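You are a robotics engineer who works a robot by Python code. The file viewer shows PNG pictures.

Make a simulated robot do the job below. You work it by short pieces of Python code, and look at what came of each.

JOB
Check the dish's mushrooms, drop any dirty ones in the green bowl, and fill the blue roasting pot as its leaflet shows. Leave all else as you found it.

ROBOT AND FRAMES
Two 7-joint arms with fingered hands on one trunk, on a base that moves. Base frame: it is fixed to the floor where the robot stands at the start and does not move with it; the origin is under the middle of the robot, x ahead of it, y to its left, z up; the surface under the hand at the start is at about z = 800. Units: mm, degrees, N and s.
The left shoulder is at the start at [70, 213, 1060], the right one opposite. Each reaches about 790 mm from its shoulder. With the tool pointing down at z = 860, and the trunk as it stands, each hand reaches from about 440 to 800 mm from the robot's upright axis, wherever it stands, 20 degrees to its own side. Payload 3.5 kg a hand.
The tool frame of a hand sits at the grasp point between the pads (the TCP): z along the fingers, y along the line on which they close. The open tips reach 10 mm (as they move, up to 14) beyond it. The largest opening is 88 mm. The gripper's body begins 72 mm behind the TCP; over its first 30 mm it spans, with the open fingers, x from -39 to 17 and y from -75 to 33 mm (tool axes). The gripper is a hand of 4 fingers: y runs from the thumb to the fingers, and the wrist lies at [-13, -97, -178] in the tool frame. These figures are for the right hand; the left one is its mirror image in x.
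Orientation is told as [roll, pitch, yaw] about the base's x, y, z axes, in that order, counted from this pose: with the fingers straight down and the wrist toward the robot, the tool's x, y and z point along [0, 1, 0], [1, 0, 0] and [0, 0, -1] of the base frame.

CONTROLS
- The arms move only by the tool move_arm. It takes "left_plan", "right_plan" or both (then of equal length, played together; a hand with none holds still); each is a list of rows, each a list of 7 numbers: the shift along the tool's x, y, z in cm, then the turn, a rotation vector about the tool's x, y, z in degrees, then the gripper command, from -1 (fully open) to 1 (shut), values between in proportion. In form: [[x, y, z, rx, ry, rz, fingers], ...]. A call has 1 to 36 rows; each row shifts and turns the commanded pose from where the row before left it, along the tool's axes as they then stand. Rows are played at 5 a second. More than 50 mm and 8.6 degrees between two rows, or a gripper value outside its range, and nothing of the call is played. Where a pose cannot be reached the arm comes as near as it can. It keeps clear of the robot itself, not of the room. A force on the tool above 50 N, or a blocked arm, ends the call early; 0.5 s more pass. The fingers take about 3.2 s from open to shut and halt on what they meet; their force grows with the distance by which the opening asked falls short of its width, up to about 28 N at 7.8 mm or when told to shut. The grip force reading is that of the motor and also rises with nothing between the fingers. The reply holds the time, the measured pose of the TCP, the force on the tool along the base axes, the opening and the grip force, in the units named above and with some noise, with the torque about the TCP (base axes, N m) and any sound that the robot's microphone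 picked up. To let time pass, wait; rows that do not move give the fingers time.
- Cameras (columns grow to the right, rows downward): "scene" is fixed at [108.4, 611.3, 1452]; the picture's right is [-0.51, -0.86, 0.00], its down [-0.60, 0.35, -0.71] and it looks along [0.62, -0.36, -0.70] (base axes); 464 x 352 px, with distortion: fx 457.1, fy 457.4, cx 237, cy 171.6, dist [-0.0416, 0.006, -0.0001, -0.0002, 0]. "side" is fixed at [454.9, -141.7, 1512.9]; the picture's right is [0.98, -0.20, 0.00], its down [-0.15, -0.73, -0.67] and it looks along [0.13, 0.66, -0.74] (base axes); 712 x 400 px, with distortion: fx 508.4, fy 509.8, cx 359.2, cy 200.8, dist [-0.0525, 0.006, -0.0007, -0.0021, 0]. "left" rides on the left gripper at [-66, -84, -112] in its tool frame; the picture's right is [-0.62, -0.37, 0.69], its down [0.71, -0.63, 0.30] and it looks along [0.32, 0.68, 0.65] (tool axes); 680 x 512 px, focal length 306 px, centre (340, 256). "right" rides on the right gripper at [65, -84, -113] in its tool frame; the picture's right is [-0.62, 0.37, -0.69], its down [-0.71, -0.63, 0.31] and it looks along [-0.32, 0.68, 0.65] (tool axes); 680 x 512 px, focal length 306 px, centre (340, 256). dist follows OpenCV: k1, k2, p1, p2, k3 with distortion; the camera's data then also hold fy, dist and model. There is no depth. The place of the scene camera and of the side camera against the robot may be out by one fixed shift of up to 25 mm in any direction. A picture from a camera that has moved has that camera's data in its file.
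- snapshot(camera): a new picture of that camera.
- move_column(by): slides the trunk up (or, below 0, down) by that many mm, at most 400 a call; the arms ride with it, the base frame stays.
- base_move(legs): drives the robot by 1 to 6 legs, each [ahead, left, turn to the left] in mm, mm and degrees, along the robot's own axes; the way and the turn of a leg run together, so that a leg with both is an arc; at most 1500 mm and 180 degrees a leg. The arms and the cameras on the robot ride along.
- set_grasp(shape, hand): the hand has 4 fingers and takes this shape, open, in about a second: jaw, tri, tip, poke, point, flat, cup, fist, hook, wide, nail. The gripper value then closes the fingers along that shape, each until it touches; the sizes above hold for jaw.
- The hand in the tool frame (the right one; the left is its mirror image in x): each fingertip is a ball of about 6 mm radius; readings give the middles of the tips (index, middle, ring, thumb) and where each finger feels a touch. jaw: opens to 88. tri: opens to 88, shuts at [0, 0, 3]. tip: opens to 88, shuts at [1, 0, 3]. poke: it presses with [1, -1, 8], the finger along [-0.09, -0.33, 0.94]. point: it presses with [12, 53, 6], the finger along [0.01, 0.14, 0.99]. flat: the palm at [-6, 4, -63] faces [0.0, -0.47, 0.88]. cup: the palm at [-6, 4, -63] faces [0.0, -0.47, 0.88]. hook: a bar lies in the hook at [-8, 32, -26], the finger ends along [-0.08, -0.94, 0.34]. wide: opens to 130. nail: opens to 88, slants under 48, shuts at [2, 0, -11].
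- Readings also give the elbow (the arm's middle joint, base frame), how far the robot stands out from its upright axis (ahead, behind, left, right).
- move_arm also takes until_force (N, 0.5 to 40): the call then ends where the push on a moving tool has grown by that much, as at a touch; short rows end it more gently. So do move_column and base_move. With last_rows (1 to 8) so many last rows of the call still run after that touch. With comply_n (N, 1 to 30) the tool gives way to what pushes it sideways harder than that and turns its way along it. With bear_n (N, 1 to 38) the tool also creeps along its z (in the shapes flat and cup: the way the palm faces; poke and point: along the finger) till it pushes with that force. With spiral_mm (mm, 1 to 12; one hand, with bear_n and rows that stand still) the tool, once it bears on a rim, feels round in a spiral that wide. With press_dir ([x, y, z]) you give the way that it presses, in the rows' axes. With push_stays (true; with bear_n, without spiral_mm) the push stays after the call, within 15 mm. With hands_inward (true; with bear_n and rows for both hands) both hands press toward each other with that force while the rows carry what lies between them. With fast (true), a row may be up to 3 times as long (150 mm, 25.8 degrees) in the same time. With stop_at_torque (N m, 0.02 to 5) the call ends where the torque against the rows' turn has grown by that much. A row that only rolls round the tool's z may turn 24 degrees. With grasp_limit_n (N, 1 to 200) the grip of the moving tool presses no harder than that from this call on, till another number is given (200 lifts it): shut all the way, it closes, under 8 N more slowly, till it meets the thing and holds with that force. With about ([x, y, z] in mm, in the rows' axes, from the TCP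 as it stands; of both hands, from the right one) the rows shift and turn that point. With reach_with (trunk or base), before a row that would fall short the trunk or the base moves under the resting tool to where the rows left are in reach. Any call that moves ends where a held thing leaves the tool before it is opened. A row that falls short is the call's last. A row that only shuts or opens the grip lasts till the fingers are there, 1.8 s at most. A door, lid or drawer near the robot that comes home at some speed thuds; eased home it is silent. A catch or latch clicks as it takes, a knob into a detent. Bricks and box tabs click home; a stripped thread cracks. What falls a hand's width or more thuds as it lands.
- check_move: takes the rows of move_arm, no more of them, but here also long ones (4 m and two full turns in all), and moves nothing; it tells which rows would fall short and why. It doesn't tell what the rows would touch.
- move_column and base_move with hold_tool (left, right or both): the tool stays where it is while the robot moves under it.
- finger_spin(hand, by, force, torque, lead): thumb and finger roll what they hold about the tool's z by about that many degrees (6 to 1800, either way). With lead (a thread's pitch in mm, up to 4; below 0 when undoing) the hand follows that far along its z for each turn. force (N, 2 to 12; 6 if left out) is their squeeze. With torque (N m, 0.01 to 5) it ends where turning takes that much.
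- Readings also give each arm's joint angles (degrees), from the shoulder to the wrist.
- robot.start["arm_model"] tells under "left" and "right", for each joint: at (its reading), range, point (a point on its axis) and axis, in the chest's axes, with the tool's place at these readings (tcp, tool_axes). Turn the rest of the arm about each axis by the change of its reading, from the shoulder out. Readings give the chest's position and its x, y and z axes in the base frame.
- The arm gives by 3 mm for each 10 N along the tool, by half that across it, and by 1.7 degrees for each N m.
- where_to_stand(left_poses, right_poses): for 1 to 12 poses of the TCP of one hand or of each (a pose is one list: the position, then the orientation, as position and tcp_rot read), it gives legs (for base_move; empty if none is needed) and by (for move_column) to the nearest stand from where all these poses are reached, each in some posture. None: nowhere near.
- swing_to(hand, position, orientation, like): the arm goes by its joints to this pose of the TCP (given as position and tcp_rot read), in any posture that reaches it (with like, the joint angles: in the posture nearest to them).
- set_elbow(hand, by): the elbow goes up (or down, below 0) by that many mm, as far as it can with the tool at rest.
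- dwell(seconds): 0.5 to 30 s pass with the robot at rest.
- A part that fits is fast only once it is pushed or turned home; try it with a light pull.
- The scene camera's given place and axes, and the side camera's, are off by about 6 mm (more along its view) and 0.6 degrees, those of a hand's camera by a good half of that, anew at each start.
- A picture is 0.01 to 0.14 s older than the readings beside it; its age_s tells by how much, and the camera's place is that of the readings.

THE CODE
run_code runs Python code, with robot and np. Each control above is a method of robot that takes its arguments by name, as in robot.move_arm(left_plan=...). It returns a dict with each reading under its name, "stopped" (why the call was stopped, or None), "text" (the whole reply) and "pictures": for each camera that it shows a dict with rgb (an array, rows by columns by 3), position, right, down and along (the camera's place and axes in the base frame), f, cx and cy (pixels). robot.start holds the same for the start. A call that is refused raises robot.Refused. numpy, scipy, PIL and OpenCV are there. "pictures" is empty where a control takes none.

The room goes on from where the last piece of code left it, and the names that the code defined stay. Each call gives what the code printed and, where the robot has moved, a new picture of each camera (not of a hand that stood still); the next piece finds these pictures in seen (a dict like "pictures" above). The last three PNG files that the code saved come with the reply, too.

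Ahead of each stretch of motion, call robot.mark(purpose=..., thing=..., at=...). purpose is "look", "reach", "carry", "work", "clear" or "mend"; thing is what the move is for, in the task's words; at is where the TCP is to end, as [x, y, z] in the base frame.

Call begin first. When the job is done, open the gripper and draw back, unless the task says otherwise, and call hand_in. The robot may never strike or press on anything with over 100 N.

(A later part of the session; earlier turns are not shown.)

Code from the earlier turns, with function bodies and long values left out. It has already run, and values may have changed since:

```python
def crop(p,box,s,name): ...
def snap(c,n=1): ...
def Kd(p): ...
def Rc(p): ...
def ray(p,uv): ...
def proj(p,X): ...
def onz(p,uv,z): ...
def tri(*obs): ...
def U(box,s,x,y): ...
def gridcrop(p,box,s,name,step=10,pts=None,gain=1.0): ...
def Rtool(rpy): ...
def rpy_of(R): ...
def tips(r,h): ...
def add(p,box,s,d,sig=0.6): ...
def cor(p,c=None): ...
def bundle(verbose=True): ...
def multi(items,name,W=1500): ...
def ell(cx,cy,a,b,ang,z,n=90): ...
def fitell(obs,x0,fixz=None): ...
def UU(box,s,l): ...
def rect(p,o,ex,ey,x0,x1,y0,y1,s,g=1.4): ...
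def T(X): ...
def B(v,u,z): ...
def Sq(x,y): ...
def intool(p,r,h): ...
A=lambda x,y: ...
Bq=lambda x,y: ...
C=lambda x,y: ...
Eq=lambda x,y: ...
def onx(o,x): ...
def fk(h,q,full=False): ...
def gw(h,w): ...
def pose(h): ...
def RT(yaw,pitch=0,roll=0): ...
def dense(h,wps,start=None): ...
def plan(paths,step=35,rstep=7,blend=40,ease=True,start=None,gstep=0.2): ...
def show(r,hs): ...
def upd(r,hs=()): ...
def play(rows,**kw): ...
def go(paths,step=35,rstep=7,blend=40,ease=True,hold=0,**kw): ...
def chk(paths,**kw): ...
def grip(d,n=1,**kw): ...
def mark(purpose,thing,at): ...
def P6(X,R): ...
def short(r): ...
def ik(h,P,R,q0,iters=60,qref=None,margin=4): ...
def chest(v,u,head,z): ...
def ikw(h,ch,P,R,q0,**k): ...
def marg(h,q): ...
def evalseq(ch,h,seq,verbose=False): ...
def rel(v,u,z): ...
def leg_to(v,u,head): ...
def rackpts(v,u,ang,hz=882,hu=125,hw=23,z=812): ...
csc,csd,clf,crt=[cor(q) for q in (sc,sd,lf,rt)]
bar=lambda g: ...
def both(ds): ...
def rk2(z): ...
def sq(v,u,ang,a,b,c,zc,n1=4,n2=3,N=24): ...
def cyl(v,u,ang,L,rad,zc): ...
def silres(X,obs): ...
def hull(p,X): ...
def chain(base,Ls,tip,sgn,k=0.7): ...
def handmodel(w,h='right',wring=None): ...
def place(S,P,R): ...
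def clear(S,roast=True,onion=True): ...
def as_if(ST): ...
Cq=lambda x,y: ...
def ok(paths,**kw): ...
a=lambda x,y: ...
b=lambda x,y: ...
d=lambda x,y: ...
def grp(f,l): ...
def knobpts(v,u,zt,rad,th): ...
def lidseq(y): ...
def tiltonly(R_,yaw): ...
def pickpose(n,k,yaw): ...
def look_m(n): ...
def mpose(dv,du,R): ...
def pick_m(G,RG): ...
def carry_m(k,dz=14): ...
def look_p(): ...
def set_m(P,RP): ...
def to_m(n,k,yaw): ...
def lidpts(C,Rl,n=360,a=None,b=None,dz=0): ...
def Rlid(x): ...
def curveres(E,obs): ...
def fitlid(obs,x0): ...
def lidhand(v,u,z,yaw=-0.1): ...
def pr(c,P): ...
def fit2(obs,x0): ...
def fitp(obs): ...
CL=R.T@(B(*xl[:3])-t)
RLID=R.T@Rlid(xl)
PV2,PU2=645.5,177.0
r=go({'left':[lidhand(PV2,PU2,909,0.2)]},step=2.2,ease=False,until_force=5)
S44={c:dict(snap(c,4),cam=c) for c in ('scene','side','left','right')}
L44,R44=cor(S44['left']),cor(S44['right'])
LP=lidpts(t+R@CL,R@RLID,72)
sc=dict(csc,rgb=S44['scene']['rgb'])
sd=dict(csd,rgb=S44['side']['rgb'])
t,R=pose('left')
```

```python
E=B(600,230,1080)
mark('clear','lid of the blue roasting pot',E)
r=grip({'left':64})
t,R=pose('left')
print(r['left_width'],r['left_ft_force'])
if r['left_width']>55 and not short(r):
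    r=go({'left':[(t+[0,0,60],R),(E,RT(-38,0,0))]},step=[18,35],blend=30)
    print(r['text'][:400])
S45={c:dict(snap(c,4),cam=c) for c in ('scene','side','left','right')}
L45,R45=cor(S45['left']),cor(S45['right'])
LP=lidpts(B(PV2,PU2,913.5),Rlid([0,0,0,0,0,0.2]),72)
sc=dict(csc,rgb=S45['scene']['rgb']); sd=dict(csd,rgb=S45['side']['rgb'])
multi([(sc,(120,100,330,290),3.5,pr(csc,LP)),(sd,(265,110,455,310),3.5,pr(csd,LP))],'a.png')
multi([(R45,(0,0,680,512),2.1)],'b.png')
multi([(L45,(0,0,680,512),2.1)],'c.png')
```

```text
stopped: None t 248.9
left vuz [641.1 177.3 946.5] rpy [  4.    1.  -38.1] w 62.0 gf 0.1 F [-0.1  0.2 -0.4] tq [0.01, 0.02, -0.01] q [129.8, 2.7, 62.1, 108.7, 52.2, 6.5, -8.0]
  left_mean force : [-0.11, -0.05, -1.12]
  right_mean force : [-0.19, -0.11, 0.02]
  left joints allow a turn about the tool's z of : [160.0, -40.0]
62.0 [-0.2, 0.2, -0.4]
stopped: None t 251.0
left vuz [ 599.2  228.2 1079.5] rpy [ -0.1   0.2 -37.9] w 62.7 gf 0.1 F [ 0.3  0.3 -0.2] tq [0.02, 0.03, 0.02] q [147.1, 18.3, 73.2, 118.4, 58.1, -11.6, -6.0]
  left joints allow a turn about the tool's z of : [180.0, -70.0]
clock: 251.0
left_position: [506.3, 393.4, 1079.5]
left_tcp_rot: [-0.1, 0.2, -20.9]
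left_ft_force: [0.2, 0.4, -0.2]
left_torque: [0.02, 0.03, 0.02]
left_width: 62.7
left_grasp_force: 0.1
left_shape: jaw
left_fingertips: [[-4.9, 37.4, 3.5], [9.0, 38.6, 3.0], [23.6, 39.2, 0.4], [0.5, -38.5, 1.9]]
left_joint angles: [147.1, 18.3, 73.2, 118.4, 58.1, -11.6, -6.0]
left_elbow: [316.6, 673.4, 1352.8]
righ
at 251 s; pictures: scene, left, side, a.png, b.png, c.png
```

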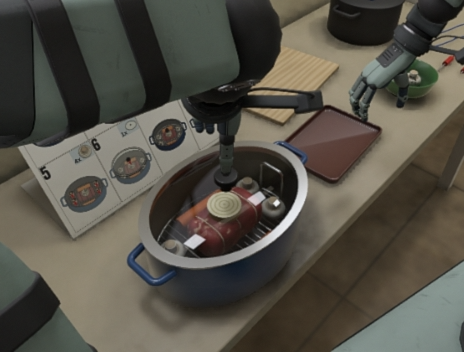

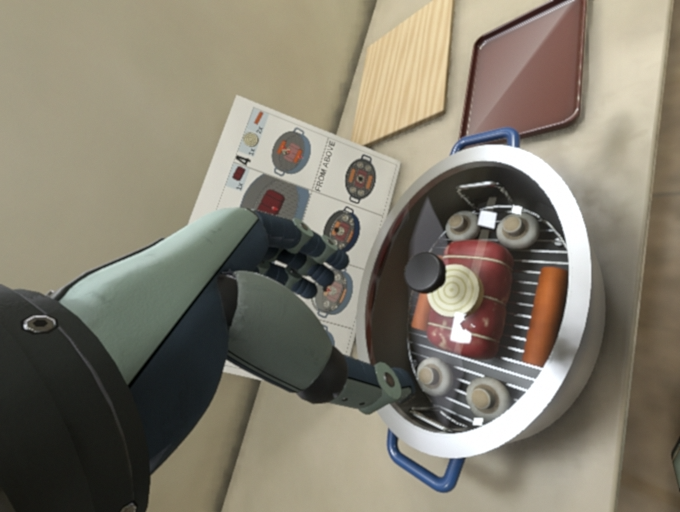

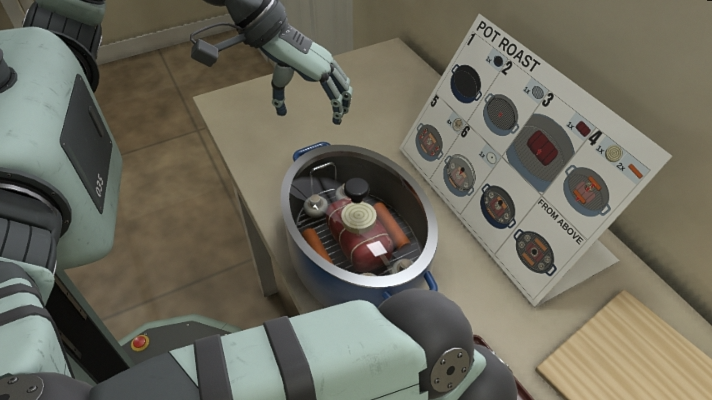

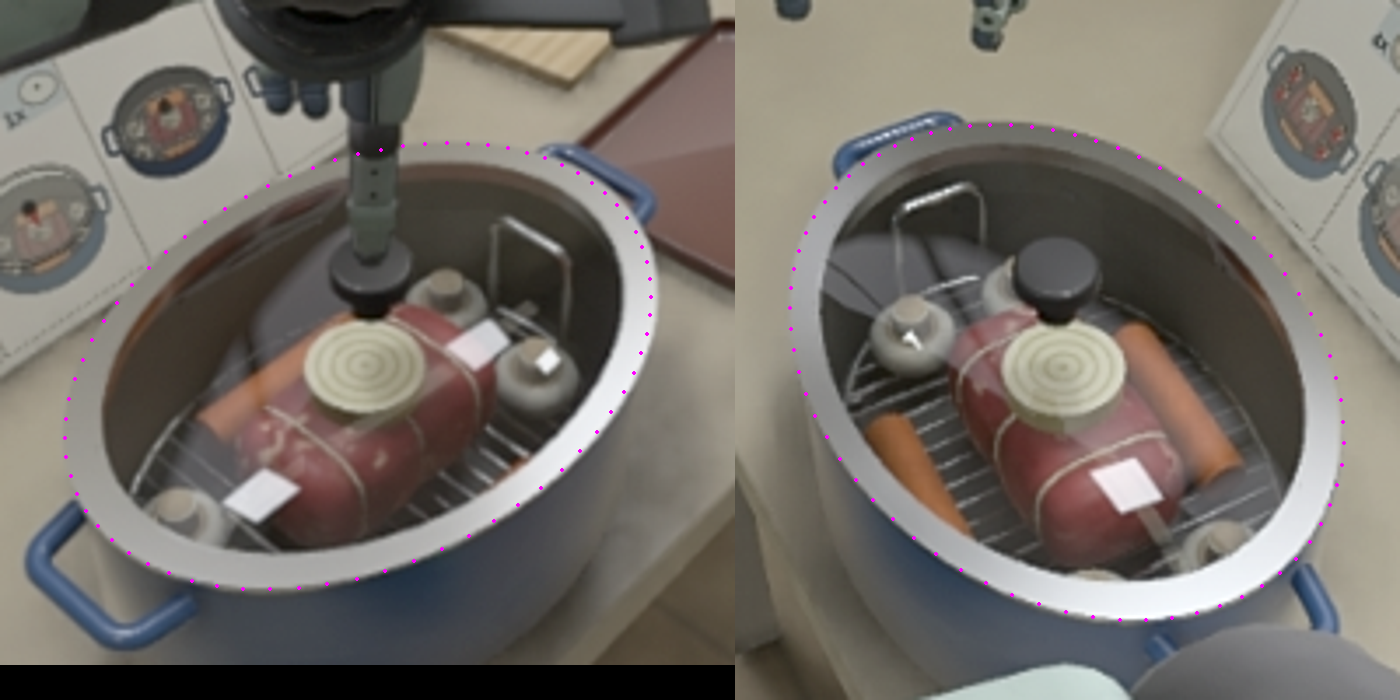

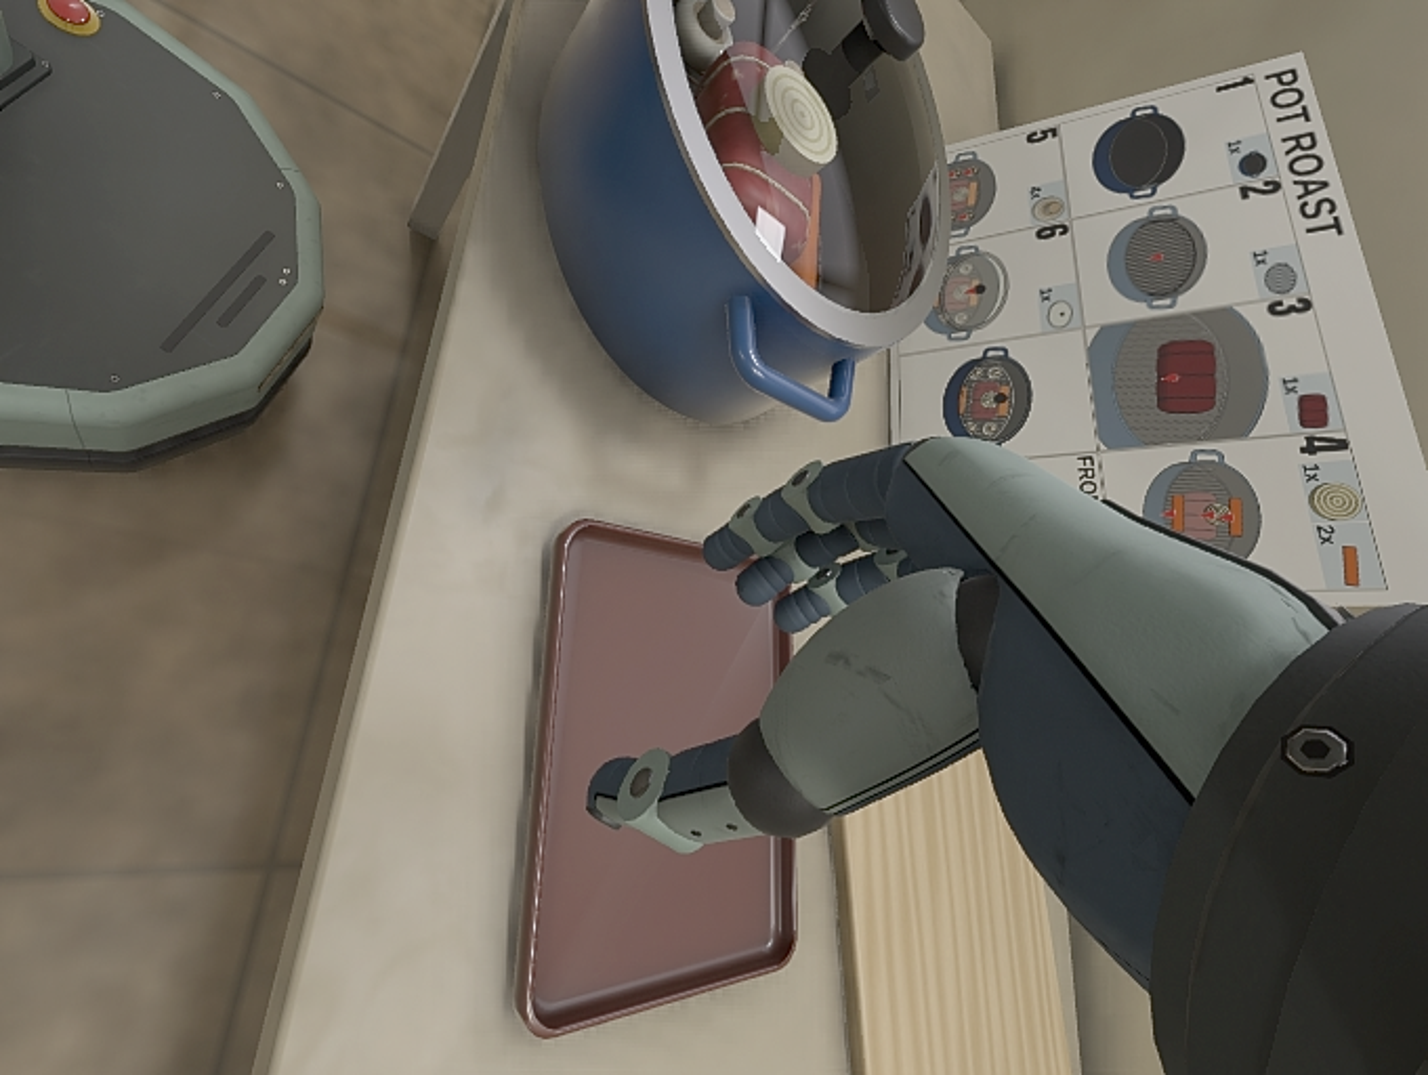

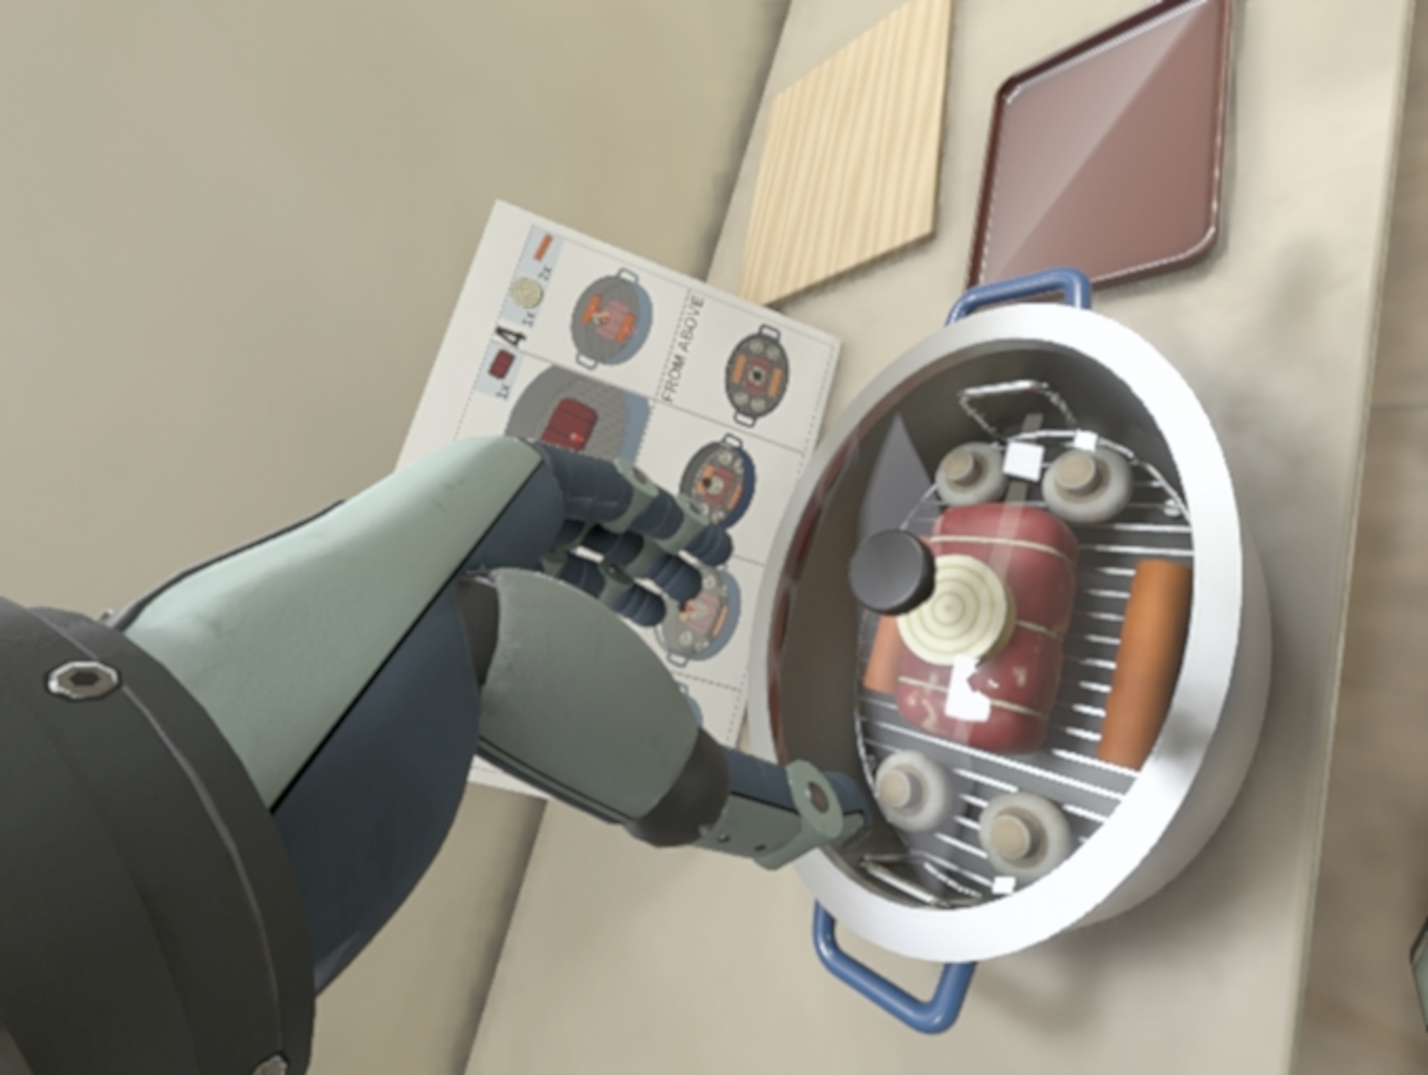

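```python
P0=robot.start['pictures']
multi([(P0['scene'],(0,0,464,352),1.6),(S45['scene'],(0,0,464,352),1.6),(P0['side'],(0,0,712,400),1.04),(S45['side'],(0,0,712,400),1.04)],'a.png')
multi([(P0['scene'],(320,0,464,130),5),(S45['scene'],(320,0,464,130),5)],'b.png')
```

```text
at 251 s; pictures: a.png, b.png
```

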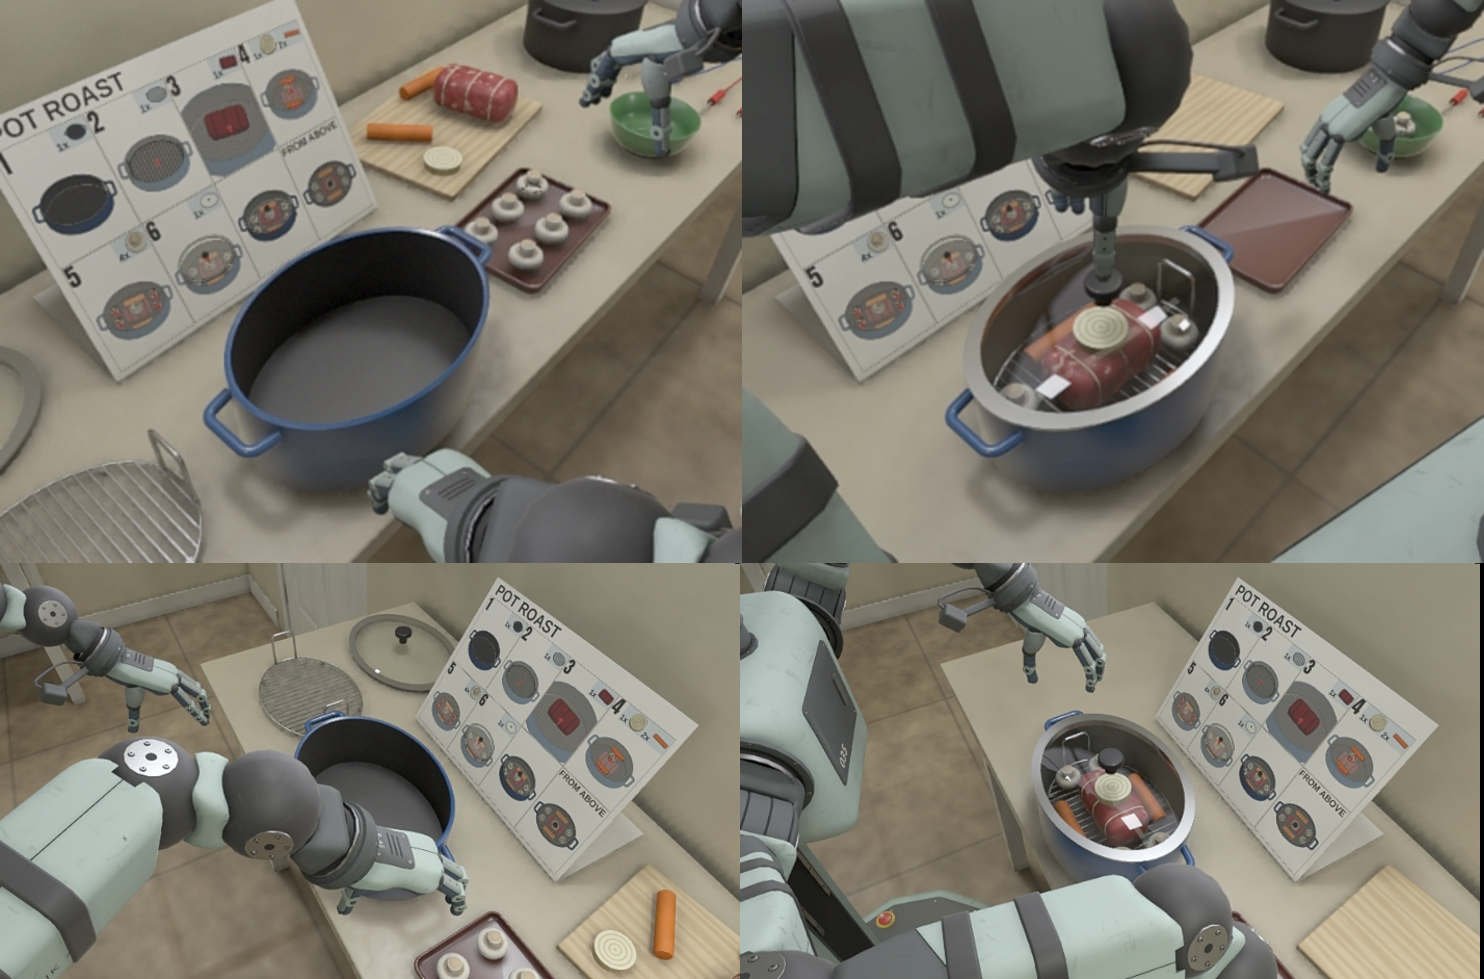

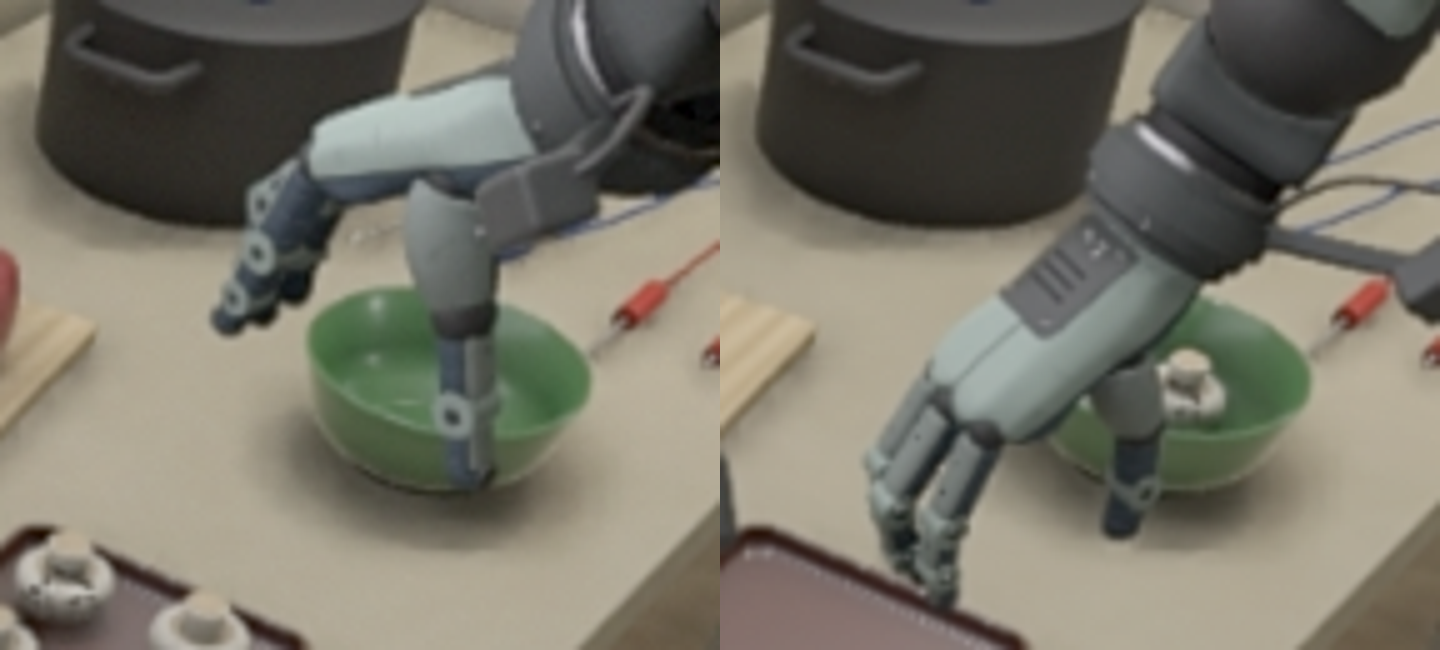

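Request:
hand_in()

```text
Handed in.
```

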